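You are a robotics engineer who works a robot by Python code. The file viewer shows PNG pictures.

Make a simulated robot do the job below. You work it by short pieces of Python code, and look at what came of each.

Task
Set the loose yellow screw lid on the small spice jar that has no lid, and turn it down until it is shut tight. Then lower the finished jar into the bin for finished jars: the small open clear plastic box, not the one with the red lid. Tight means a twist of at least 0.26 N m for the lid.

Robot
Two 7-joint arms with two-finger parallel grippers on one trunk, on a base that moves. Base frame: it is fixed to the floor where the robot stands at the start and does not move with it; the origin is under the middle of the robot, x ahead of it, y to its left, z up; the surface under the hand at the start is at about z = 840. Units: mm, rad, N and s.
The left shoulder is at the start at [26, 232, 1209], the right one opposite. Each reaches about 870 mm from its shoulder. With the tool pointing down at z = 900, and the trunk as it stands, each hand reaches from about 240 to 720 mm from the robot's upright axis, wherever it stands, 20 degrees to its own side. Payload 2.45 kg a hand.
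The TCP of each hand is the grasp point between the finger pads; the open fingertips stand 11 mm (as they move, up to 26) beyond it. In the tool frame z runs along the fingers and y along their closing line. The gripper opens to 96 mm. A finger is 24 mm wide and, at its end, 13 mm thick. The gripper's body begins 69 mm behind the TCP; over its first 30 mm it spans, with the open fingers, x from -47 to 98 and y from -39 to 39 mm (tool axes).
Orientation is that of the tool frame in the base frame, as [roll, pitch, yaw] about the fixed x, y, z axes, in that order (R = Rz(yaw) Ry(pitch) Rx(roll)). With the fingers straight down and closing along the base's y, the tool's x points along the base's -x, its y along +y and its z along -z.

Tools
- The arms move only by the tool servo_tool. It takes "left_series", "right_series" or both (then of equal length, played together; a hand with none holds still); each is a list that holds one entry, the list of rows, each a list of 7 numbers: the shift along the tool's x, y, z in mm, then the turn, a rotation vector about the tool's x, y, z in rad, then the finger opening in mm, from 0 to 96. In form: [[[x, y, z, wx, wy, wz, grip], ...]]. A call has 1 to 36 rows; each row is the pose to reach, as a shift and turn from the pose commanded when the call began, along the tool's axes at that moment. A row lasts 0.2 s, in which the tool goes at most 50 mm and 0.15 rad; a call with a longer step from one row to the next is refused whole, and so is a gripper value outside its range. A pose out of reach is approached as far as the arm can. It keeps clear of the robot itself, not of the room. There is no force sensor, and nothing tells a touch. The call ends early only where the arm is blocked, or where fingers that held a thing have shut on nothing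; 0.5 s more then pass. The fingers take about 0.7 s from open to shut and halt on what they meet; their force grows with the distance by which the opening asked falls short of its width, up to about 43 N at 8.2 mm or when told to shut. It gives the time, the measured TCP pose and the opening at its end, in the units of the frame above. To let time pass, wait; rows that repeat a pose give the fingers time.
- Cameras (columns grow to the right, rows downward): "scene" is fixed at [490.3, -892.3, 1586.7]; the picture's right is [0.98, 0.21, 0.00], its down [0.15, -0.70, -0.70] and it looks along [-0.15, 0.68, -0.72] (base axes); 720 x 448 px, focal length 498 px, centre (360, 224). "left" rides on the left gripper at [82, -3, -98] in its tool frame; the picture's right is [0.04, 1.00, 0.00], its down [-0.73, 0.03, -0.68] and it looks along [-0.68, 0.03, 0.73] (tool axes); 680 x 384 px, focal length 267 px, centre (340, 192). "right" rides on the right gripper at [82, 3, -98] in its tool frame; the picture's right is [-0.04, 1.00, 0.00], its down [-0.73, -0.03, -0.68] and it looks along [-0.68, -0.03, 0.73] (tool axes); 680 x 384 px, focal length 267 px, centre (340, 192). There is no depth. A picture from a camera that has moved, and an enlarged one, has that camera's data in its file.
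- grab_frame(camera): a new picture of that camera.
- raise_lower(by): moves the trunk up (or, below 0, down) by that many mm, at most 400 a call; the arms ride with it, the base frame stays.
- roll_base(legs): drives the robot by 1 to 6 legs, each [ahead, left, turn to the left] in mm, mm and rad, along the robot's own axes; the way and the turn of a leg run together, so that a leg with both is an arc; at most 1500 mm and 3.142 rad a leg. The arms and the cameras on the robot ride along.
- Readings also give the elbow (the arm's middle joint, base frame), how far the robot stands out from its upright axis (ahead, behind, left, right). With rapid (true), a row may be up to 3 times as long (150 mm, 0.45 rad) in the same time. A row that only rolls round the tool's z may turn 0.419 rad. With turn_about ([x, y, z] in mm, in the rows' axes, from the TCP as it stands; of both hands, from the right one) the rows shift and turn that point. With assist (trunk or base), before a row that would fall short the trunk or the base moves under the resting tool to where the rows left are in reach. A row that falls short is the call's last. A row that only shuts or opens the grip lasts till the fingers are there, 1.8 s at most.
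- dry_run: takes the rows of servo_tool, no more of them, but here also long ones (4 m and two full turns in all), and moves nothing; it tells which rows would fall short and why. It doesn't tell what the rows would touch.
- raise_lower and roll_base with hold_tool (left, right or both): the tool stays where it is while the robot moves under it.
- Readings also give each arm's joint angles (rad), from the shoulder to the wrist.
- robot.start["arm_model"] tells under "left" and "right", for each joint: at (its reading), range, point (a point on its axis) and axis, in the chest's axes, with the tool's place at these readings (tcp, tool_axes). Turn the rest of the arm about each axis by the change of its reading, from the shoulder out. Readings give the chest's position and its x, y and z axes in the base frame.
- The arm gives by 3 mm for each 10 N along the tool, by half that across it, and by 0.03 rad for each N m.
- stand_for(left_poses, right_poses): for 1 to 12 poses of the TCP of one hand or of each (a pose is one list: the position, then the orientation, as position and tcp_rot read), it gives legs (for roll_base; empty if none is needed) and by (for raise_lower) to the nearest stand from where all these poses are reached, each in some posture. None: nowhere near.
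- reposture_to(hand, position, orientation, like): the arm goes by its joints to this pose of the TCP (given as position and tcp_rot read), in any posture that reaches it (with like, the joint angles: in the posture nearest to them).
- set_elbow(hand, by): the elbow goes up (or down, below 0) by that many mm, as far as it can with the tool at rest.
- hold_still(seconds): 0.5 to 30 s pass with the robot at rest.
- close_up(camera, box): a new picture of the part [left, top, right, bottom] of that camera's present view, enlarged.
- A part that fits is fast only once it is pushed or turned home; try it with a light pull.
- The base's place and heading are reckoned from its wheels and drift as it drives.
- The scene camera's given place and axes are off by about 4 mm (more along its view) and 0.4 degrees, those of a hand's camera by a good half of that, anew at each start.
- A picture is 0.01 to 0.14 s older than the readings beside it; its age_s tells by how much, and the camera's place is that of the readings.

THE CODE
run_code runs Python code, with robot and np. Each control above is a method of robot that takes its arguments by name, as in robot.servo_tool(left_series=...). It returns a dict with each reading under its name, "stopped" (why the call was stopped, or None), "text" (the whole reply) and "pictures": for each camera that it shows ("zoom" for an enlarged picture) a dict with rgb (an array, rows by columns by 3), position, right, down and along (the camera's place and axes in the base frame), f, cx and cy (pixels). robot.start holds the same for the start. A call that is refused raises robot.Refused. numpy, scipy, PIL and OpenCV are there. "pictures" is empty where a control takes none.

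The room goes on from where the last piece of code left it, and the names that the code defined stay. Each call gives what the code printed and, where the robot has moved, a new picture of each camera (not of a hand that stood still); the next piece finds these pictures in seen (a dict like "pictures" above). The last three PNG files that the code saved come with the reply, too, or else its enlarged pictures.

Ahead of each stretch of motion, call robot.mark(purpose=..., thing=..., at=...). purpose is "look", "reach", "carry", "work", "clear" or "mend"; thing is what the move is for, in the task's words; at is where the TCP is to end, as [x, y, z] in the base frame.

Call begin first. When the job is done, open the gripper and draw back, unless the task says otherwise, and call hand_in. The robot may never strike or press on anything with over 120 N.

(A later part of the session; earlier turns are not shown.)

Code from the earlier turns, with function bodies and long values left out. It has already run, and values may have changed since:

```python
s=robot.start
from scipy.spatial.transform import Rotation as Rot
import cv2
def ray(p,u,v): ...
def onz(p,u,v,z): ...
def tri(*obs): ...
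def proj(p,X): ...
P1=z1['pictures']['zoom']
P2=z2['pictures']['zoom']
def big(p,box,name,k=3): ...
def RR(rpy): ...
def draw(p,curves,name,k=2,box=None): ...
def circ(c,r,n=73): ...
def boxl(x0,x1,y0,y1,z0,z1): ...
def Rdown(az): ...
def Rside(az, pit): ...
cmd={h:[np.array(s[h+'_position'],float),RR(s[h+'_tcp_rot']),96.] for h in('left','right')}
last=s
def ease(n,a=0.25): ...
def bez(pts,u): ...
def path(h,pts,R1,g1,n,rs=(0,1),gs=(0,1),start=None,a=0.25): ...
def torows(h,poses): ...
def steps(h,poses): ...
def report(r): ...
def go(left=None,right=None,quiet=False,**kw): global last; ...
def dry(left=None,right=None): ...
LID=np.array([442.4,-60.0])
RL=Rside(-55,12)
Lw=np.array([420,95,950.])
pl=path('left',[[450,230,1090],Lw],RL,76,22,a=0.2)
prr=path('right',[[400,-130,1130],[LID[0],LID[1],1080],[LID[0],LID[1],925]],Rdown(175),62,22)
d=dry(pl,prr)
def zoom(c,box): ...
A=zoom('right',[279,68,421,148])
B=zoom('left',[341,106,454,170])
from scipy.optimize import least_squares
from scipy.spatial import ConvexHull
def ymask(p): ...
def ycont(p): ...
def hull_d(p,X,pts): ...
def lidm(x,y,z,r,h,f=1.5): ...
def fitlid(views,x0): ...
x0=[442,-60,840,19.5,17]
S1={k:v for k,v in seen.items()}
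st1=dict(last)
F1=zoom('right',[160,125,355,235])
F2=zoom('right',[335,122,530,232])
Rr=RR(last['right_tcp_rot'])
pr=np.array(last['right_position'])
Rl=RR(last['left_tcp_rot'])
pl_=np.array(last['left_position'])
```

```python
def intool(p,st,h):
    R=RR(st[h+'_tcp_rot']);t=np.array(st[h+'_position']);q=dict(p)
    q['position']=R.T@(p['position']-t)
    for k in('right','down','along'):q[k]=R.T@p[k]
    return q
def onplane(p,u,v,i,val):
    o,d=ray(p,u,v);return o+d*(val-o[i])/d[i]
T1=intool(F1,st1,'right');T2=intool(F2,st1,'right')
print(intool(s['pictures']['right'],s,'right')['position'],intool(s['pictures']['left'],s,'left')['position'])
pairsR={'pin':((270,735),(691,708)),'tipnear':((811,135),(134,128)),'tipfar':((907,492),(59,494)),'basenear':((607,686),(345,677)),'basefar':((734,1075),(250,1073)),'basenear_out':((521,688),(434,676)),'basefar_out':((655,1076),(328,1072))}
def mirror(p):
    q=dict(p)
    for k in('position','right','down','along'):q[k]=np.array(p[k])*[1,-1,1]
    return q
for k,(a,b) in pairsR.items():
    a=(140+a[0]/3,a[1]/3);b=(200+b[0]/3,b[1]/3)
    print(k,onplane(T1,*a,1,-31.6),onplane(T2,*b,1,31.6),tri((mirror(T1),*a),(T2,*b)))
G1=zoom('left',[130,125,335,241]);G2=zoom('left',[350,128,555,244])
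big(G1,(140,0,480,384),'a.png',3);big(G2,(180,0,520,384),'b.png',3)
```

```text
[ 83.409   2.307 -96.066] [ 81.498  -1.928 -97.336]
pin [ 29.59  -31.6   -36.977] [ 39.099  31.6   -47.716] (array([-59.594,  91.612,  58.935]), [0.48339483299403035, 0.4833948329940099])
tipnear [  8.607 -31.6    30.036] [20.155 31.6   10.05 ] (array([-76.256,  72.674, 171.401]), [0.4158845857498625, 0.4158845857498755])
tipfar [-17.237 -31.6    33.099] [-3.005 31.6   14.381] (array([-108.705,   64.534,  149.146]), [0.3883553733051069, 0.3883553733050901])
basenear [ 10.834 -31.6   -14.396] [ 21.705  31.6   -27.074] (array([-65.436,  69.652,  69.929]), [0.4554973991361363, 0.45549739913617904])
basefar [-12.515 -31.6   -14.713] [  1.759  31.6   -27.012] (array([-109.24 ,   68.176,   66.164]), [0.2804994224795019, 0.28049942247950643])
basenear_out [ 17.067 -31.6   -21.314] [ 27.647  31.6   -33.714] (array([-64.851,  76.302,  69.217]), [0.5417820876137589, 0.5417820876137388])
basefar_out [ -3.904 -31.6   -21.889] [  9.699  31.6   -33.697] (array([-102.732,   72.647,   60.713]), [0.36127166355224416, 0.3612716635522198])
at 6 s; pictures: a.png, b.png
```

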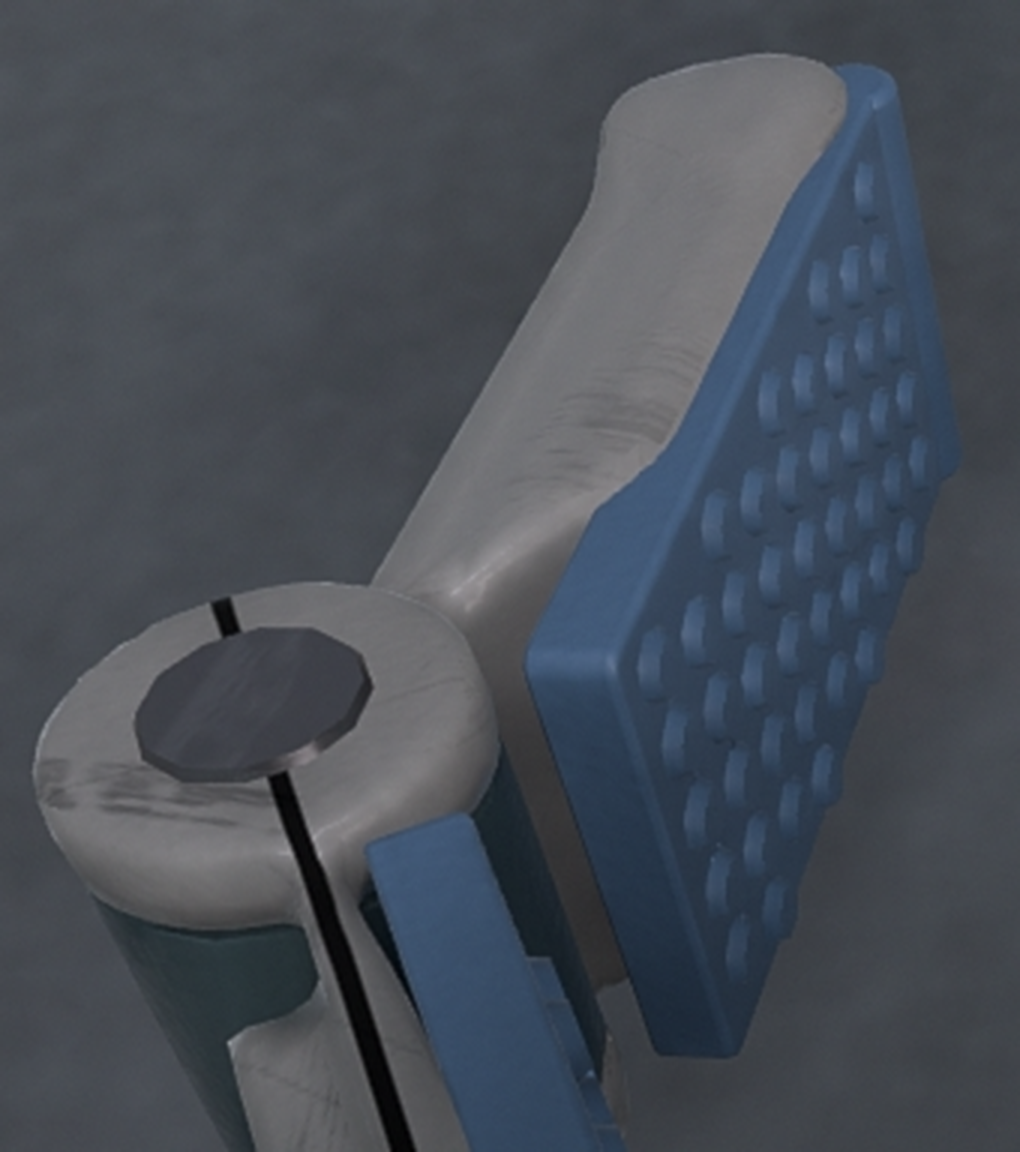

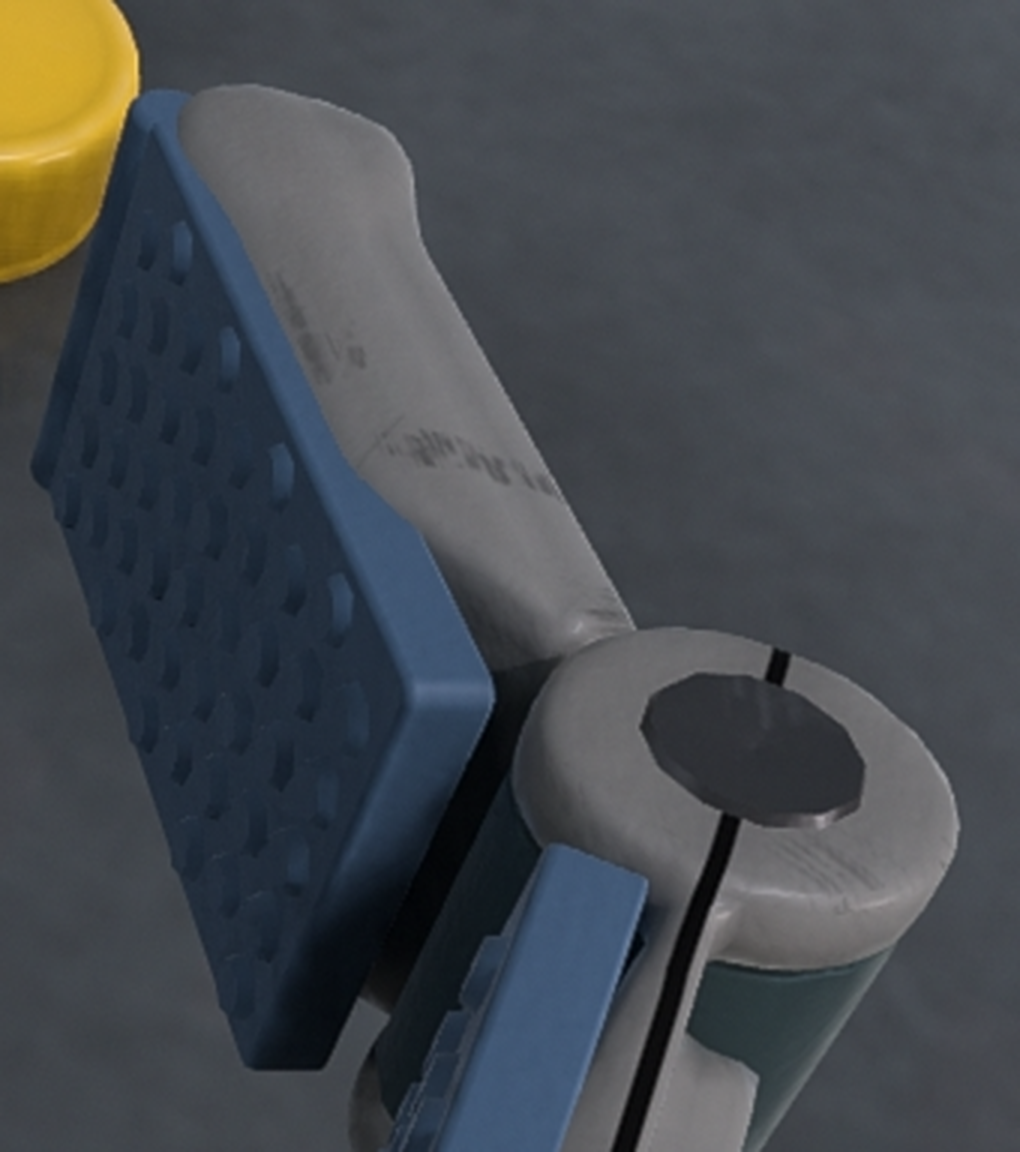

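```python
pairsL={'pin':((252,703),(753,746)),'tipnear':((878,106),(152,127)),'tipfar':((960,466),(31,474)),'basenear':((613,662),(408,690)),'basefar':((737,1056),(248,1067)),'basenear_out':((526,660),(494,696)),'basefar_out':((657,1052),(322,1068))}
def camavg(lst):
    P=np.mean([q['position'] for q in lst],0);R=Rot.from_matrix([np.c_[q['right'],q['down'],q['along']] for q in lst]).mean().as_matrix();return P,R
prior={'right':camavg([intool(s['pictures']['right'],s,'right'),T1]),'left':camavg([intool(s['pictures']['left'],s,'left'),intool(G1,st1,'left')])}
def withpose(p,P,R):
    q=dict(p);q['position']=P;q['right'],q['down'],q['along']=R.T;return q
def fpts(g,v,dz):
    w,zt,zb,dl,th,c,xk,zk,dt=v
    return {'pin':[xk,g/2+c,zk+dz],'tipnear':[w-1,g/2+dt,zt-1.5+dz],'tipfar':[-w,g/2+dt,zt+dz],'basenear':[w,g/2+dl,zb+dz],'basefar':[-w,g/2+dl,zb+dz],'basenear_out':[w,g/2+dl+th,zb+dz],'basefar_out':[-w,g/2+dl+th,zb+dz]}
def res(v):
    out=[]
    for h,pp,ims,offs,g,c,dz in(('right',pairsR,(F1,F2),(140,200),63.2+v[22],v[0:6],0),('left',pairsL,(G1,G2),(140,180),75.9+v[23],v[6:12],v[21])):
        P=prior[h][0]+c[:3];R=Rot.from_rotvec(c[3:]/1000).as_matrix()@prior[h][1]
        X=fpts(g,v[12:21],dz)
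        for k,ab in pp.items():
            for j in(0,1):
                uv=proj(withpose(ims[j],P,R),np.array(X[k])*[1,2*j-1,1])[0]
                out+=list((uv-[offs[j]+ab[j][0]/3,ab[j][1]/3])/(1.0 if k=='pin' else 2))
        out+=list(c[:3]/1.8)+list(c[3:]/4)
    out+=[(v[12]-11.5)/0.7,(v[15]-0.5)/0.7,(v[20]-0.2)/0.7,(v[13]-21)/1.5,(v[21]+3)/0.7,v[22]/0.3,v[23]/0.3]
    return np.array(out)
o=least_squares(res,np.r_[np.zeros(12),11.5,21,-20,.5,3.5,10,15,-22,0,-3,0,0]);print(o.x,np.sqrt(np.mean(o.fun**2)))
print(np.sqrt(np.diag(np.linalg.inv(o.jac.T@o.jac))))
CAL={h:(prior[h][0]+c[:3],Rot.from_rotvec(c[3:]/1000).as_matrix()@prior[h][1]) for h,c in(('right',o.x[:6]),('left',o.x[6:12]))}
FV=o.x[12:21].copy()
print(CAL['right'][0],CAL['left'][0])
def cal(p,st,h):
    R=RR(st[h+'_tcp_rot']);t=np.array(st[h+'_position']);return withpose(p,t+R@CAL[h][0],R@CAL[h][1])
Ac=cal(A,st1,'right');Bc=cal(B,st1,'left');P2c=cal(P2,s,'right')
for z in(836,840):
  for nm,p in [('A',Ac),('B',Bc),('P1',P1),('P2',P2c)]:
    c=ycont(p)
    oo=least_squares(lambda v:hull_d(p,lidm(v[0],v[1],z,v[2],v[3]),c)+0.5,[442,-60,19.5,17]);print(z,nm,oo.x)
```

```text
[ -1.28   -1.297  -2.755   2.445  -2.274  -3.651  -1.619  -0.332   2.307  -0.862  -3.333   1.962  11.69   21.311 -20.219   1.427   3.331  12.248
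  13.528 -24.714   0.308  -3.349   0.042   0.053] 0.7976522940462614
[0.824 0.384 1.14  2.334 3.197 2.301 0.739 0.396 1.155 2.33  3.18  2.352 0.124 1.162 1.024 0.329 0.125 0.876 1.092 1.533 0.324 0.668 0.267 0.272]
[ 82.131   2.219 -98.431] [ 80.033  -3.036 -95.713]
836 A [445.502 -55.693  19.591  17.434]
836 B [445.712 -58.689  19.521  17.896]
836 P1 [442.309 -59.069  19.265  17.322]
836 P2 [448.812 -51.93   19.631  17.305]
840 A [443.697 -55.602  19.181  17.085]
840 B [444.452 -54.587  19.159  17.575]
840 P1 [442.565 -63.508  19.163  17.234]
840 P2 [446.713 -55.505  19.44   17.143]
at 6 s; pictures: none, as the robot has not moved
```

```python
LID=np.array([444.6,-55.5])
robot.mark(purpose='reach',thing='yellow screw lid',at=[444.6,-55.5,868])
r=go(right=path('right',[[LID[0],LID[1],900],[LID[0],LID[1],868]],None,62,6,a=0.4))
st2=dict(last)
A2=zoom('right',[240,88,450,206]);B2=zoom('left',[341,106,454,170])
A2c=cal(A2,st2,'right')
print(fitlid([Ac,A2c],x0));print(fitlid([Ac,A2c,Bc],x0))
c=ycont(A2c)
for rr_ in(19.2,19.5):
    oo=least_squares(lambda v:hull_d(A2c,lidm(v[0],v[1],v[2],rr_,v[3]),c)+0.5,[442,-60,840,17]);print(rr_,oo.x)
```

```text
t 7.1 stopped None
left [420.7  95.6 951.1] err [0.7 0.6 1.1] roterr mrad [ 0.228 -5.004  1.079] grip 75.9 q [0.902, 1.122, -1.529, 2.22, -0.874, -0.22, -1.26] elbow [162.2, 526.3, 1098.2]
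right [441.9 -56.2 867. ] err [-2.7 -0.7 -1. ] roterr mrad [ 0.031  5.016 -0.325] grip 63.2 q [1.326, 0.45, -1.62, 1.758, -1.841, 1.454, -1.726] elbow [335.6, -355.7, 1119.3]
(array([446.782, -55.448, 833.203,  19.86 ,  17.883]), np.float64(0.3142240113562088))
(array([444.217, -55.443, 838.981,  19.324,  17.029]), np.float64(0.5885184107797926))
19.2 [444.106 -54.771 837.307  17.571]
19.5 [445.421 -54.897 835.271  17.837]
at 7 s; pictures: scene, right, 021_zoom.png, 022_zoom.png
```

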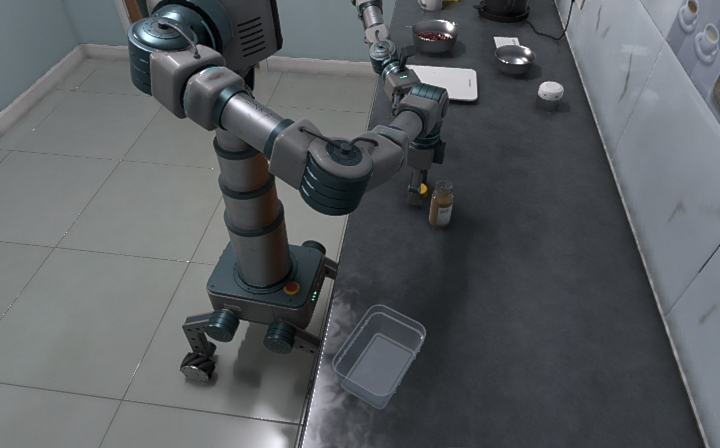

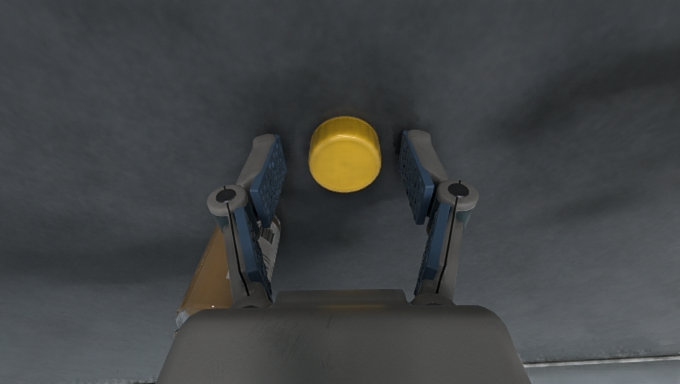

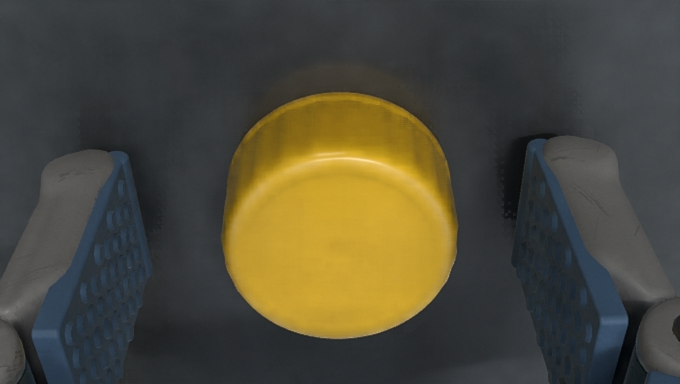

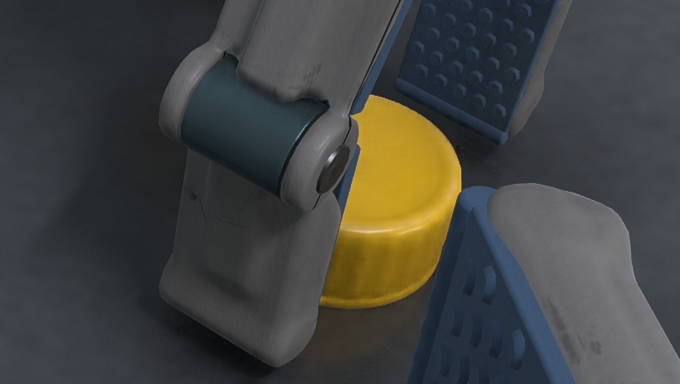

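```python
B2c=intool(cal(B2,st2,'left'),st2,'right');A2t=withpose(A2,*CAL['right'])
X=np.array([[-11.7,-32,21.3],[11.7,-32,21.3],[13.5,31.6+12.25,-24.7]]);uv=np.array([[395,91],[502,143],[335.5,168]])
print(proj(B2c,X))
def sh(p,d): q=dict(p);q['position']=p['position']+d;return q
oo=least_squares(lambda d:np.r_[(proj(sh(B2c,d),X)-uv).ravel()/1.5,d/2],[0,0,0]);print(oo.x,oo.fun)
B2t=sh(B2c,oo.x)
cB=ycont(B2);cB=cB[((cB[:,0]>378)&(cB[:,1]<185))|((cB[:,1]>270)&(cB[:,0]>328)&(cB[:,0]<432))];cA=ycont(A2)
oo=least_squares(lambda v:np.r_[hull_d(A2t,lidm(*v)*[1,1,-1],cA)+.5,hull_d(B2t,lidm(*v)*[1,1,-1],cB)+.5],[0,0,-30,19.3,17.5]);print('lid in tool',oo.x,np.sqrt(np.mean(oo.fun**2)))
```

```text
[[402.112  95.121]
 [507.991 150.89 ]
 [346.073 178.9  ]]
[ 1.757 -0.081  0.739] [ 0.04  -1.854 -0.835  0.533  0.677  1.036  0.879 -0.04   0.37 ]
lid in tool [ -0.989   1.638 -27.8    18.945  17.209] 2.5938197972827246
at 7 s; pictures: none, as the robot has not moved
```

```python
oo=least_squares(lambda v:np.r_[hull_d(A2t,lidm(*v)*[1,1,-1],cA)+.5,hull_d(B2t,lidm(*v)*[1,1,-1],cB)+.5],[0,0,-30,19.3,17.5],loss='cauchy');print('lid in tool',oo.x,np.median(abs(oo.fun)))
v=oo.x
cs=[(circ([v[0],v[1],-v[2]],v[3]),'red'),(circ([v[0],v[1],-v[2]-v[4]+1.5],v[3]-.3),'red')]
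for sg in(-1,1): cs.append((np.array([[-11.7,32*sg,21.3],[11.7,32*sg,21.3],[11.7,33*sg,-20.2],[-11.7,33*sg,-20.2],[-11.7,32*sg,21.3]]),'lime'))
cs.append((np.array([[-12,44.6,15],[-12,44.6,21.3],[12,44.6,21.3],[12,44.6,15]]),'cyan'))
draw(B2t,cs,'a.png');draw(A2t,cs,'b.png')
```

```text
lid in tool [ -1.217   1.631 -28.473  18.942  17.764] 0.48585790884001767
at 7 s; pictures: a.png, b.png
```

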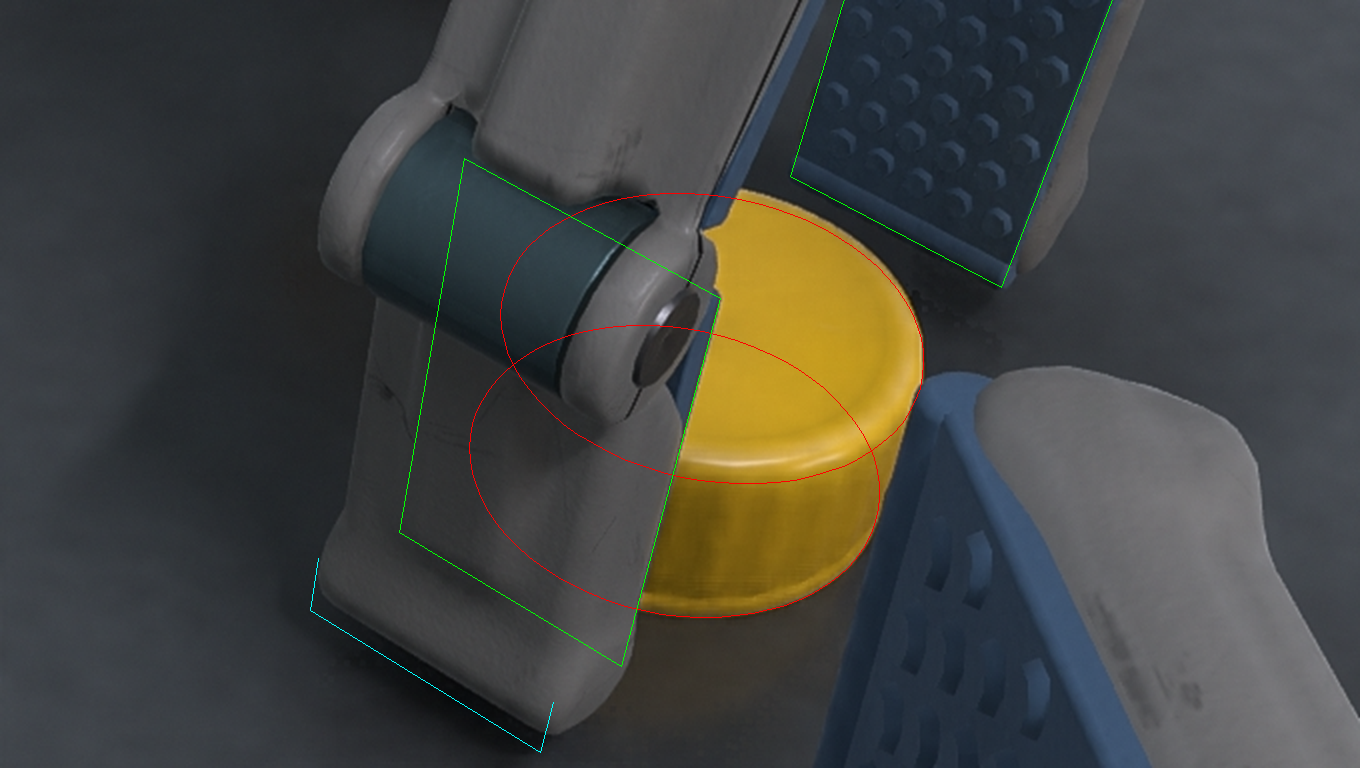

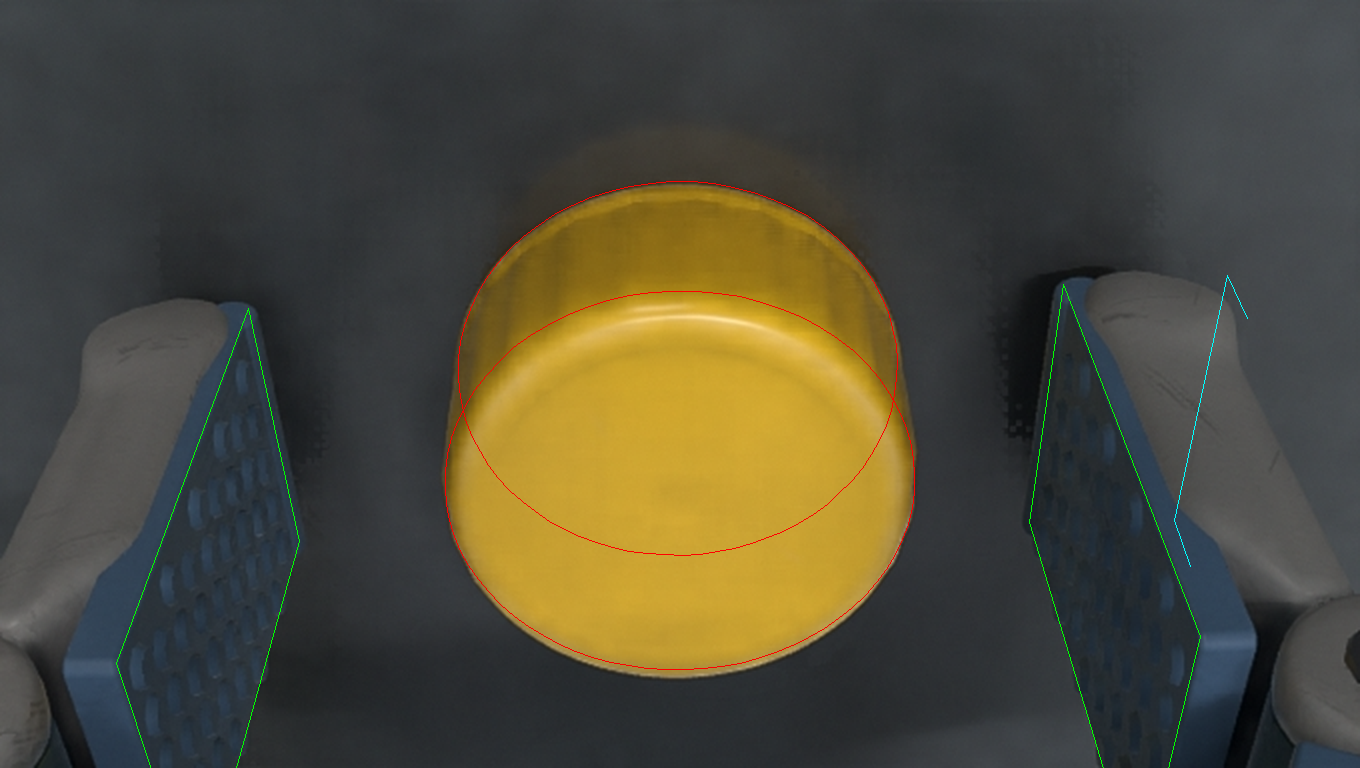

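```python
p0,R0,g0=cmd['right']
tgt=p0+R0@np.array([-1.7,1.5,0])
robot.mark(purpose='reach',thing='yellow screw lid',at=[float(x) for x in tgt])
rows=[[p0+(tgt-p0)*f,R0,g] for f,g in((0.6,54),(1,46),(1,39),(1,33.5))]
r=go(right=rows)
st3=dict(last)
A3=zoom('right',[270,108,420,193]);B3=zoom('left',[341,96,474,171])
A3t=withpose(A3,*CAL['right']);cA=ycont(A3)
oo=least_squares(lambda v:hull_d(A3t,lidm(v[0],v[1],v[2],19.0,v[3])*[1,1,-1],cA)+.5,[0,0,-28,17.5],loss='cauchy');print('lid in tool',oo.x,np.median(abs(oo.fun)))
```

```text
t 9.0 stopped None
left [420.8  95.6 951. ] err [0.8 0.6 1. ] roterr mrad [ 0.47  -3.593 -4.814] grip 75.9 q [0.902, 1.122, -1.529, 2.22, -0.874, -0.22, -1.26] elbow [164.0, 526.5, 1093.1]
right [444.  -52.8 868.5] err [-2.424  1.354  0.5  ] roterr mrad [-1.412  2.131 -0.325] grip 38.3 q [1.328, 0.443, -1.62, 1.751, -1.843, 1.456, -1.724] elbow [335.2, -349.8, 1123.9]
lid in tool [ -0.519  -0.126 -31.076  18.497] 0.5535808411120229
at 9 s; pictures: scene, right, 025_zoom.png, 026_zoom.png
```

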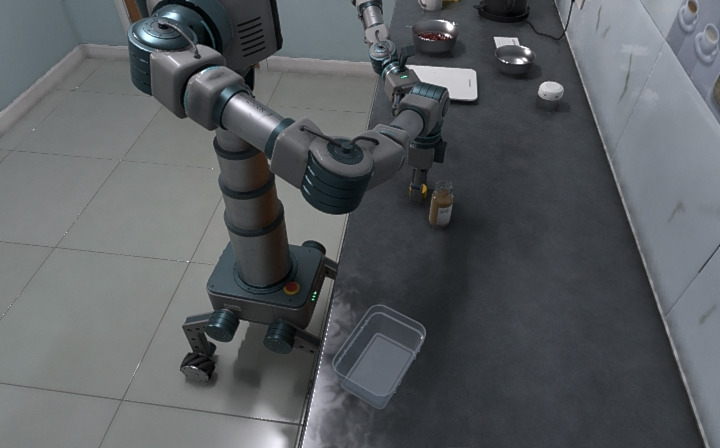

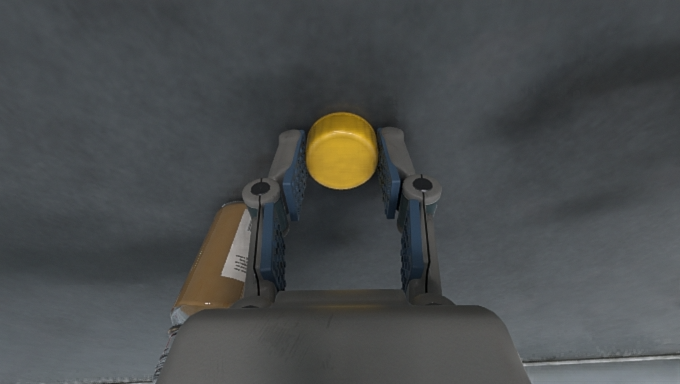

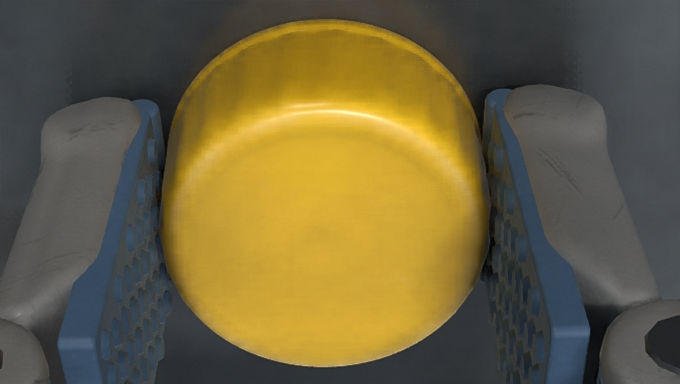

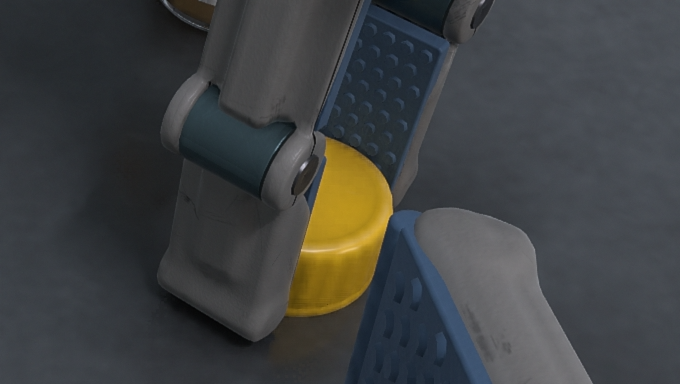

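```python
P1s=sh(P1,np.array([2.2,6,0]));P2s=sh(P2c,np.array([-3.2,-1.6,0]))
print('mouth',tri((P1s,180+710/3,70+150/3),(P2s,160+492/3,30+848/3)))
Rv=cal(seen['right'],st3,'right');Lv=cal(S1['left'],st1,'left');Rv1=cal(S1['right'],st1,'right')
J=tri((P1s,180+710/3,70+150/3),(P2s,160+492/3,30+848/3))[0]
def jarc(J): return [(circ(J,16.3),'red'),(circ([J[0],J[1],840.5],21.3),'red'),(circ([J[0],J[1],J[2]-30],21.6),'red')]
draw(Rv,jarc(J),'a.png',5,(140,170,320,350));draw(Lv,jarc(J),'b.png',6,(340,0,470,130));draw(Rv1,jarc(J),'c.png',6,(190,140,330,300))
JAR=J[:2]
Lg=np.r_[JAR,882]-5*RL[:,2]
Lp=Lg-62*RL[:,2]
pl=path('left',[Lg-150*RL[:,2]+[0,0,10],Lp],RL,76,14,a=0.4)
pl=[list(cmd['left'])]*2+pl
prr=path('right',[cmd['right'][0]+[0,0,130],[455,-70,1020],[JAR[0]+2,JAR[1],1005]],Rdown(236),None,16,rs=(0.15,1))
print(steps('left',pl),steps('right',prr))
for a,b in zip(pl,prr):print(a[0],b[0],np.linalg.norm(b[0][:2]-JAR))
d=dry(pl,prr)
```

```text
mouth (array([ 498.888, -128.974,  938.061]), [0.07737062699280695, 0.07737062699279504])
(np.float64(22.249497513893786), 1.7632220464753874e-17) (np.float64(17.182781724975445), 0.10437753369770034)
[420.  95. 950.] [446.424 -54.154 868.867] 91.38093163016708
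[420.  95. 950.] [446.431 -54.167 874.278] 91.36667408799725
[419.955  94.44  949.855] [446.488 -54.268 886.098] 91.25138140159746
[419.681  90.746 948.897] [446.685 -54.614 902.43 ] 90.85497199565737
[419.176  81.756 946.534] [447.105 -55.323 919.593] 90.03307781905283
[418.866  66.938 942.543] [447.85  -56.543 936.715] 88.60653492744225
[419.51   47.594 937.142] [449.108 -58.535 953.733] 86.25371567046247
[421.702  26.459 930.969] [451.221 -61.771 970.466] 82.39184592188145
[425.585   5.516 924.538] [454.85  -67.137 986.346] 75.91605542139699
[431.237 -14.957 917.912] [461.048 -75.978 999.576] 65.11896786377991
[438.651 -34.677 911.168] [ 470.022  -88.349 1007.139] 49.8363603193556
[446.915 -51.876 904.958] [ 480.198 -101.997 1009.095] 32.81898175356076
[454.173 -64.482 900.186] [ 490.046 -114.944 1007.965] 16.583849383974663
[458.951 -71.875 897.293] [ 497.147 -124.156 1006.163] 5.122930250689622
[460.989 -74.848 896.108] [ 500.378 -128.319 1005.165] 1.6280252547470744
[461.298 -75.291 895.93 ] [ 500.888 -128.974 1005.   ] 2.0
every row is in reach
at 9 s; pictures: scene, a.png, b.png, c.png
```

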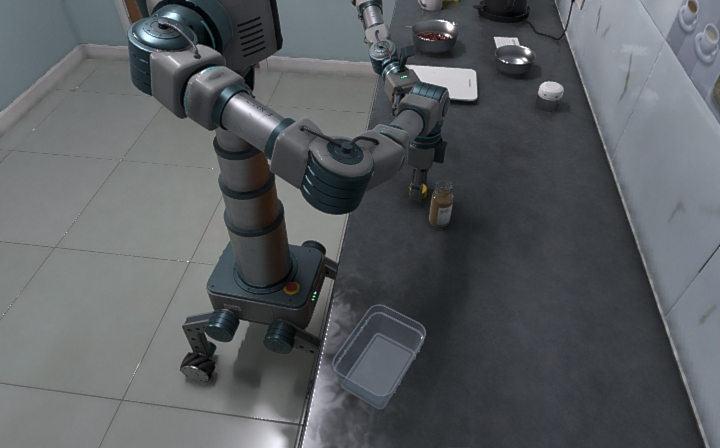

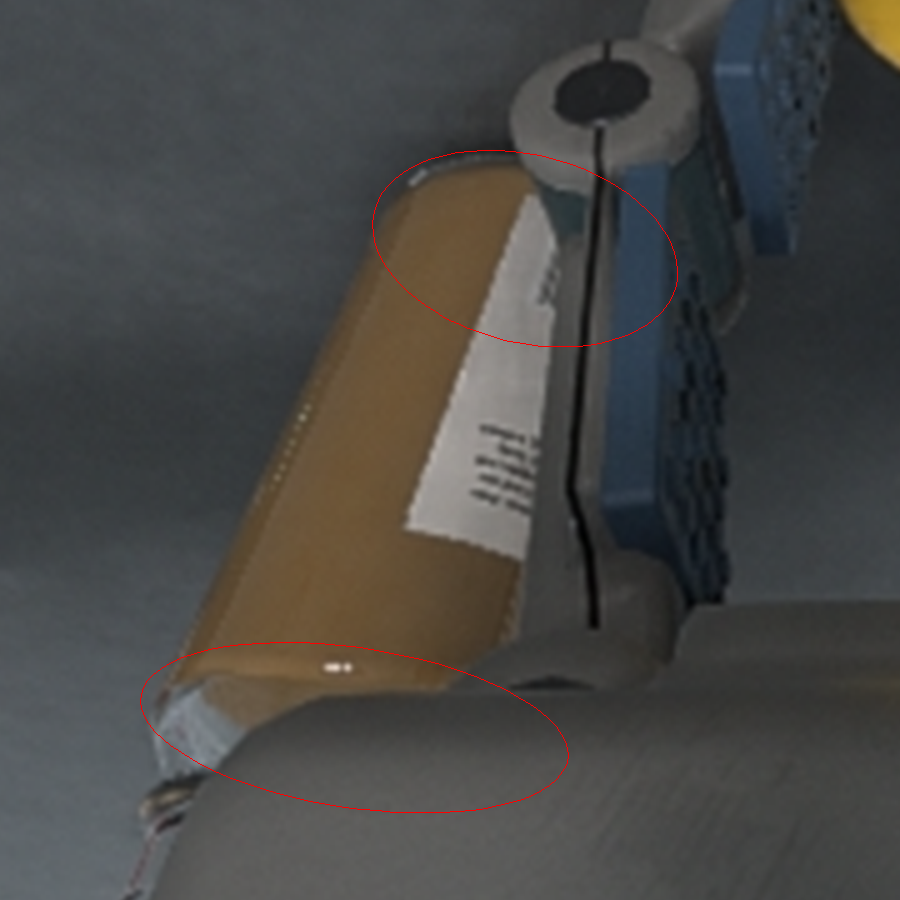

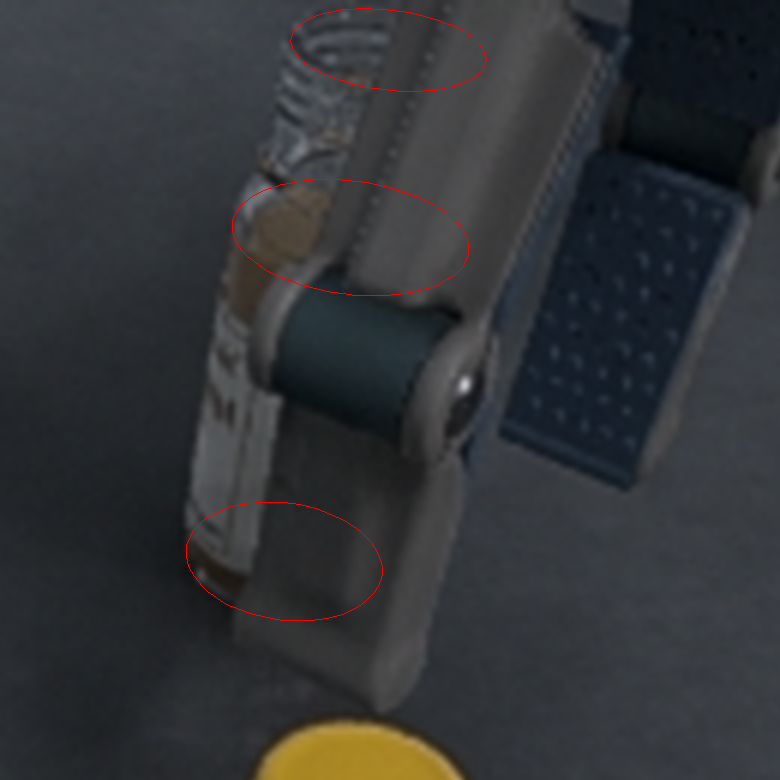

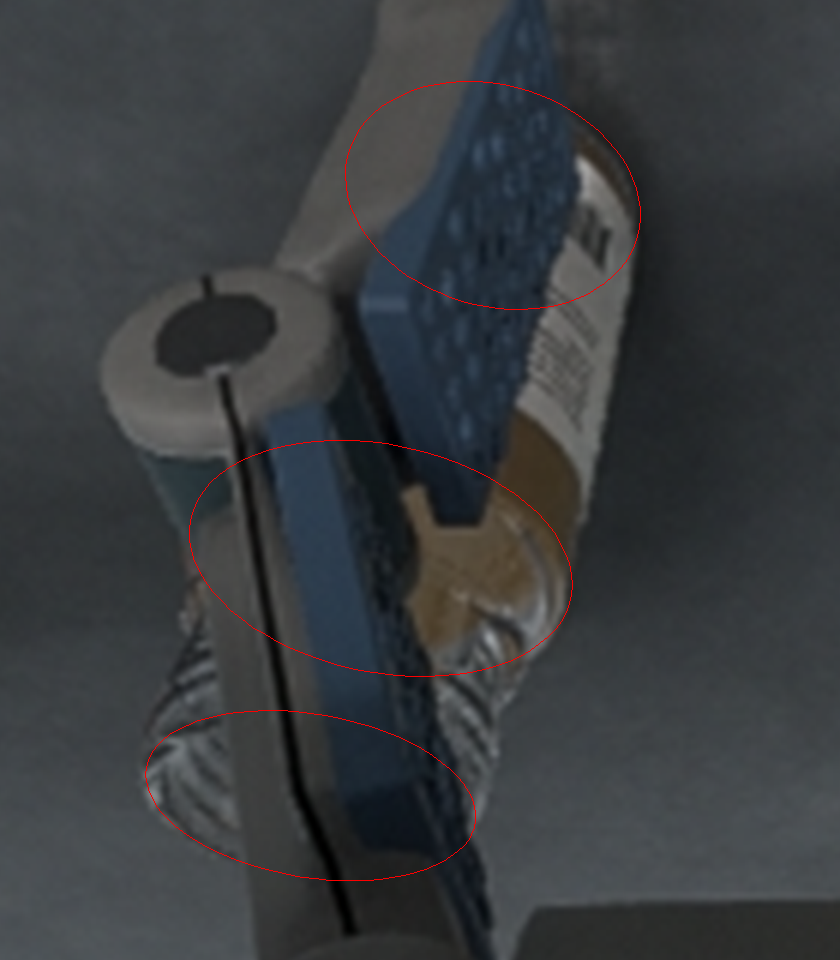

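```python
robot.mark(purpose='carry',thing='yellow screw lid',at=[499,-129,1005])
r=go(pl,prr)
st4=dict(last);print(r['text'])
B4=zoom('left',[230,30,460,160]);A4=zoom('right',[250,50,440,200]);C4=zoom('scene',[380,130,500,240])
Bc=cal(B4,st4,'left');Ac=cal(A4,st4,'right')
draw(Bc,jarc(J),'a.png',3,(180,0,500,384));draw(Ac,jarc(J),'b.png',3,(180,0,500,384));draw(C4,[],'c.png',2)
```

```text
t 13.2 stopped None
left [459.6 -72.8 897.1] err [-1.698  2.491  1.17 ] roterr mrad [ 1.283 -4.79  -0.966] grip 75.9 q [0.991, 0.564, -1.693, 1.887, -0.653, -0.466, -1.464] elbow [275.3, 391.8, 1034.4]
right [ 497.9 -129.3 1003.6] err [-2.988 -0.326 -1.4  ] roterr mrad [ 1.319 -1.616 -9.792] grip 38.3 q [1.552, 0.595, -1.504, 1.712, -1.607, 1.614, -2.995] elbow [326.6, -402.1, 1198.2]
time_s: 13.2
left_position: [459.6, -72.8, 897.1]
left_tcp_rot: [-3.119, -1.363, -0.983]
left_grip_width: 75.9
left_joint angles: [0.991, 0.564, -1.693, 1.887, -0.653, -0.466, -1.464]
left_elbow: [275.3, 391.8, 1034.4]
right_position: [497.9, -129.3, 1003.6]
right_tcp_rot: [-3.141, 0.002, -2.174]
right_grip_width: 38.3
right_joint angles: [1.552, 0.595, -1.504, 1.712, -1.607, 1.614, -2.995]
right_elbow: [326.6, -402.1, 1198.2]
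left joints allow a turn about the tool's z of: [2.443, -5.934]
right joints allow a turn about the tool's z of: [5.934, 0.0]
trunk travel left (down, up): [-377.0, 190.0]
robot x, y, heading: [0.7, 0.3, 0.0]
stands out: [548.0, 276.0, 455.0, 468.0]
chest position: [10.0, -1.4, 1210.7]
chest axes: [[0.9995, 0.0, -0.0307], [0.0, 1.0, 0.0004], [0.0307, -0.0004, 0.9995]]
at 13 s; pictures: scene, right, left, a.png, b.png, c.png
```

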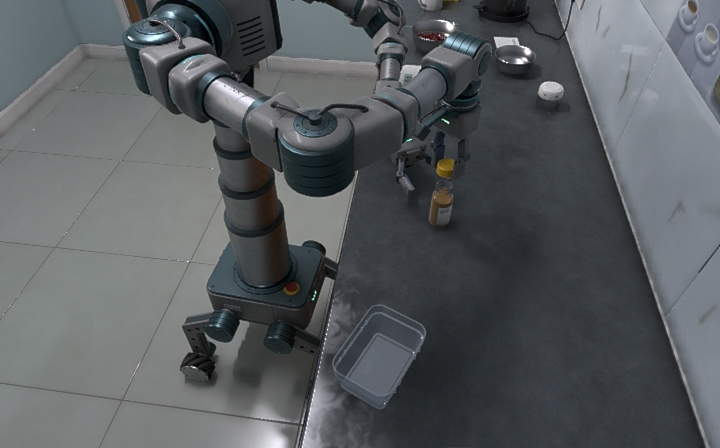

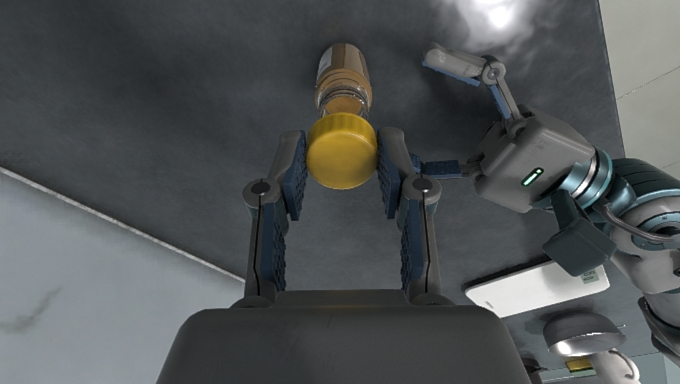

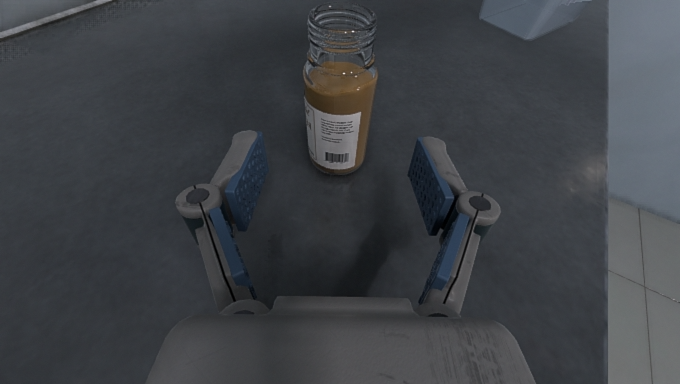

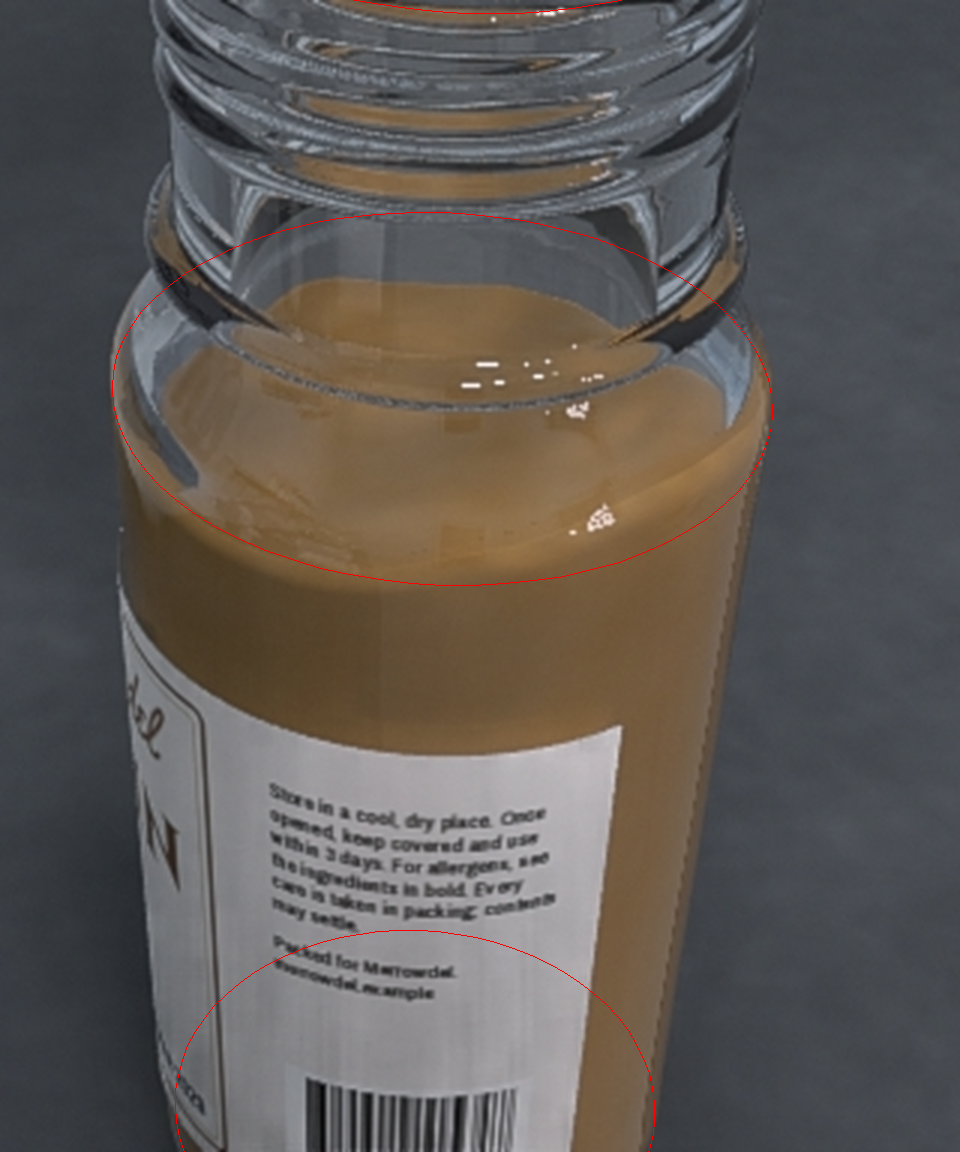

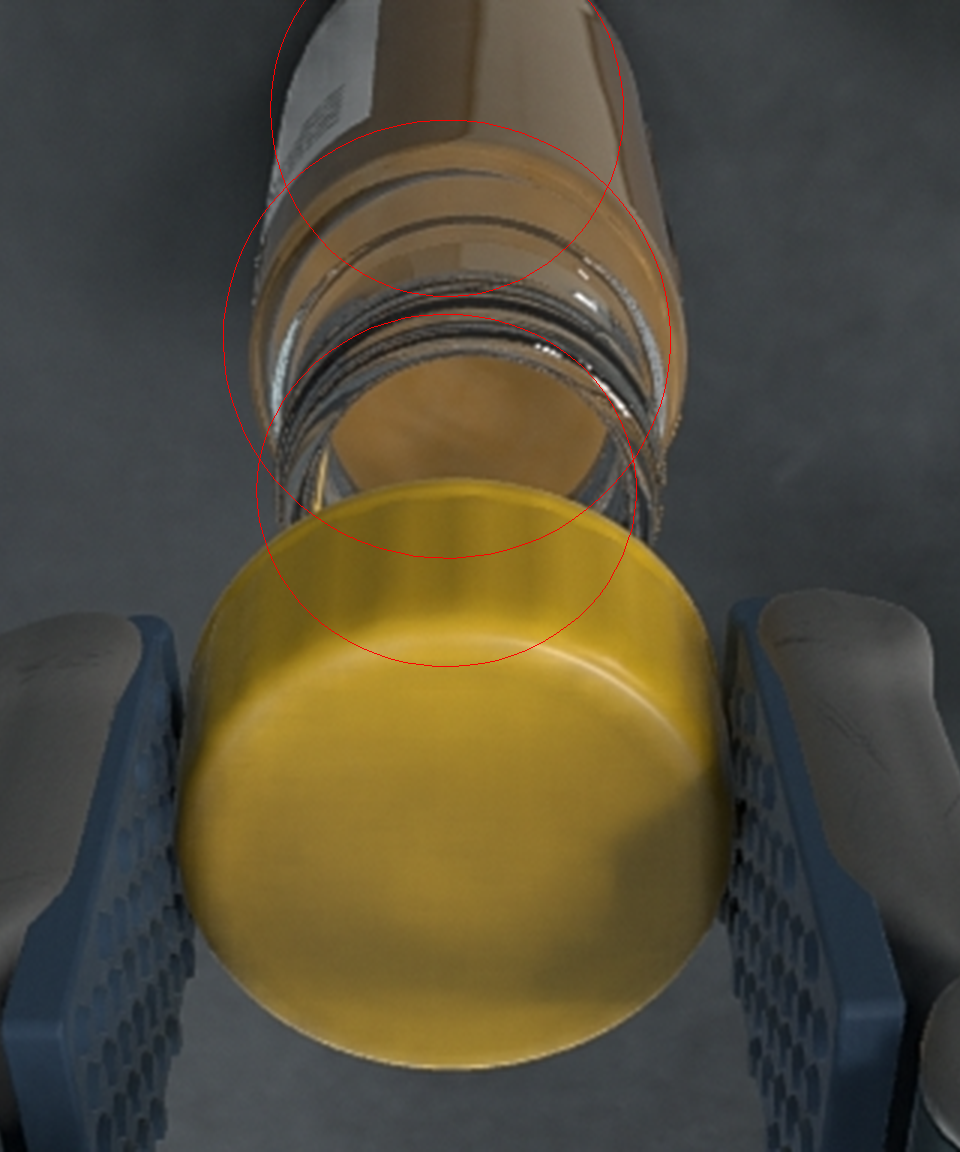

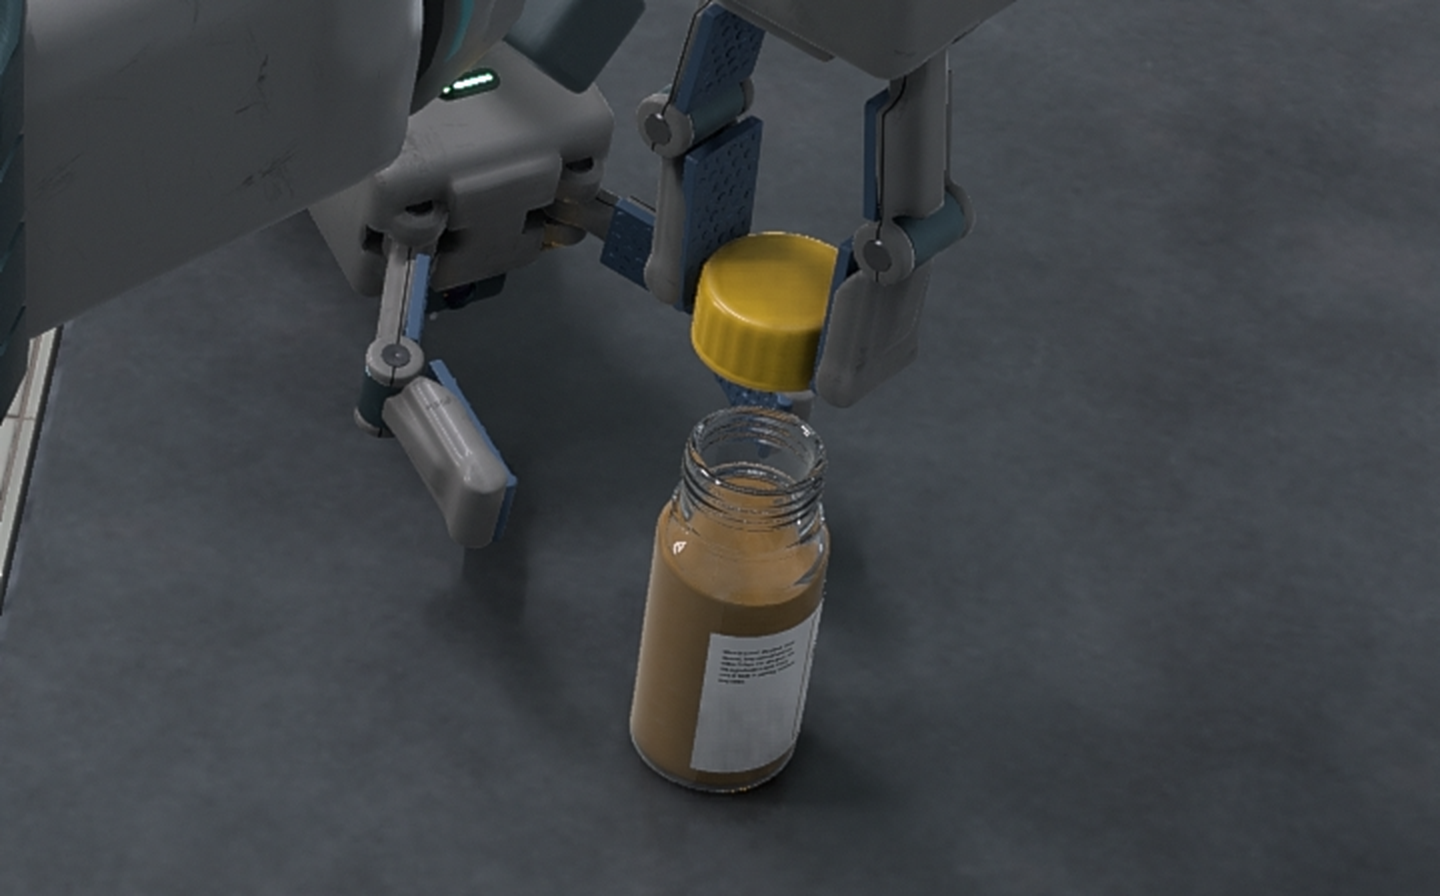

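```python
H=cal(zoom('right',[410,30,680,300]),st4,'right')
def housing(h,a=21,b=21,d0=2,d1=-23):
    P=np.array([82,3 if h=='right' else -3,-98.]);R=CAL[h][1];return P+boxl(-a,a,-b,b,d0,d1)@R.T
Rl=RR(st4['left_tcp_rot']);pl_=np.array(st4['left_position'])
draw(H,[(pl_+housing('left')@Rl.T,'red'),(pl_+boxl(-47,30,-39,39,-69,-115)@Rl.T,'lime')],'a.png',3,(140,0,560,384))
def surf(corners_fn,n=9):
    return None
def boxpts(x0,x1,y0,y1,z0,z1,n=11):
    g=np.stack(np.meshgrid(np.linspace(x0,x1,n),np.linspace(y0,y1,n),np.linspace(z0,z1,n)),-1).reshape(-1,3);return g
def handpts(h,g):
    P=np.array([82,3 if h=='right' else -3,-98.]);R=CAL[h][1]
    L=[P+boxpts(-21,21,-21,21,2,-23)@R.T,boxpts(-30,30,-39,39,-69,-120),boxpts(-47,-30,-22,22,-69,-120),boxpts(30,80,-12,12,-112,-130,7)]
    for sg in(-1,1):
        L+=[boxpts(-12,12,sg*g/2,sg*(g/2+13),25,-20,7),boxpts(-14,14,sg*g/2,sg*(g/2+20),-13,-30,7),boxpts(-12,12,sg*20,sg*max(38,g/2+14),-30,-69,7)]
    return np.vstack(L)
from scipy.spatial import cKDTree
for zl,sb in((882,5),(879,5),(879,8)):
    Lt=np.r_[JAR,zl]-sb*RL[:,2];LP=Lt+handpts('left',43)@RL.T;T=cKDTree(LP)
    print(zl,sb,'low',LP[:,2].min(),[ (g,round(min(T.query(np.r_[JAR,951]+handpts('right',g)@Rdown(az).T)[0].min() for az in range(0,360,10)),1)) for g in(38,52)])
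```

```text
882 5 low 851.4125278860254 [(38, np.float64(23.2)), (52, np.float64(21.7))]
879 5 low 848.4125278860254 [(38, np.float64(25.7)), (52, np.float64(20.1))]
879 8 low 849.0362629584786 [(38, np.float64(23.7)), (52, np.float64(22.9))]
at 13 s; pictures: a.png
```

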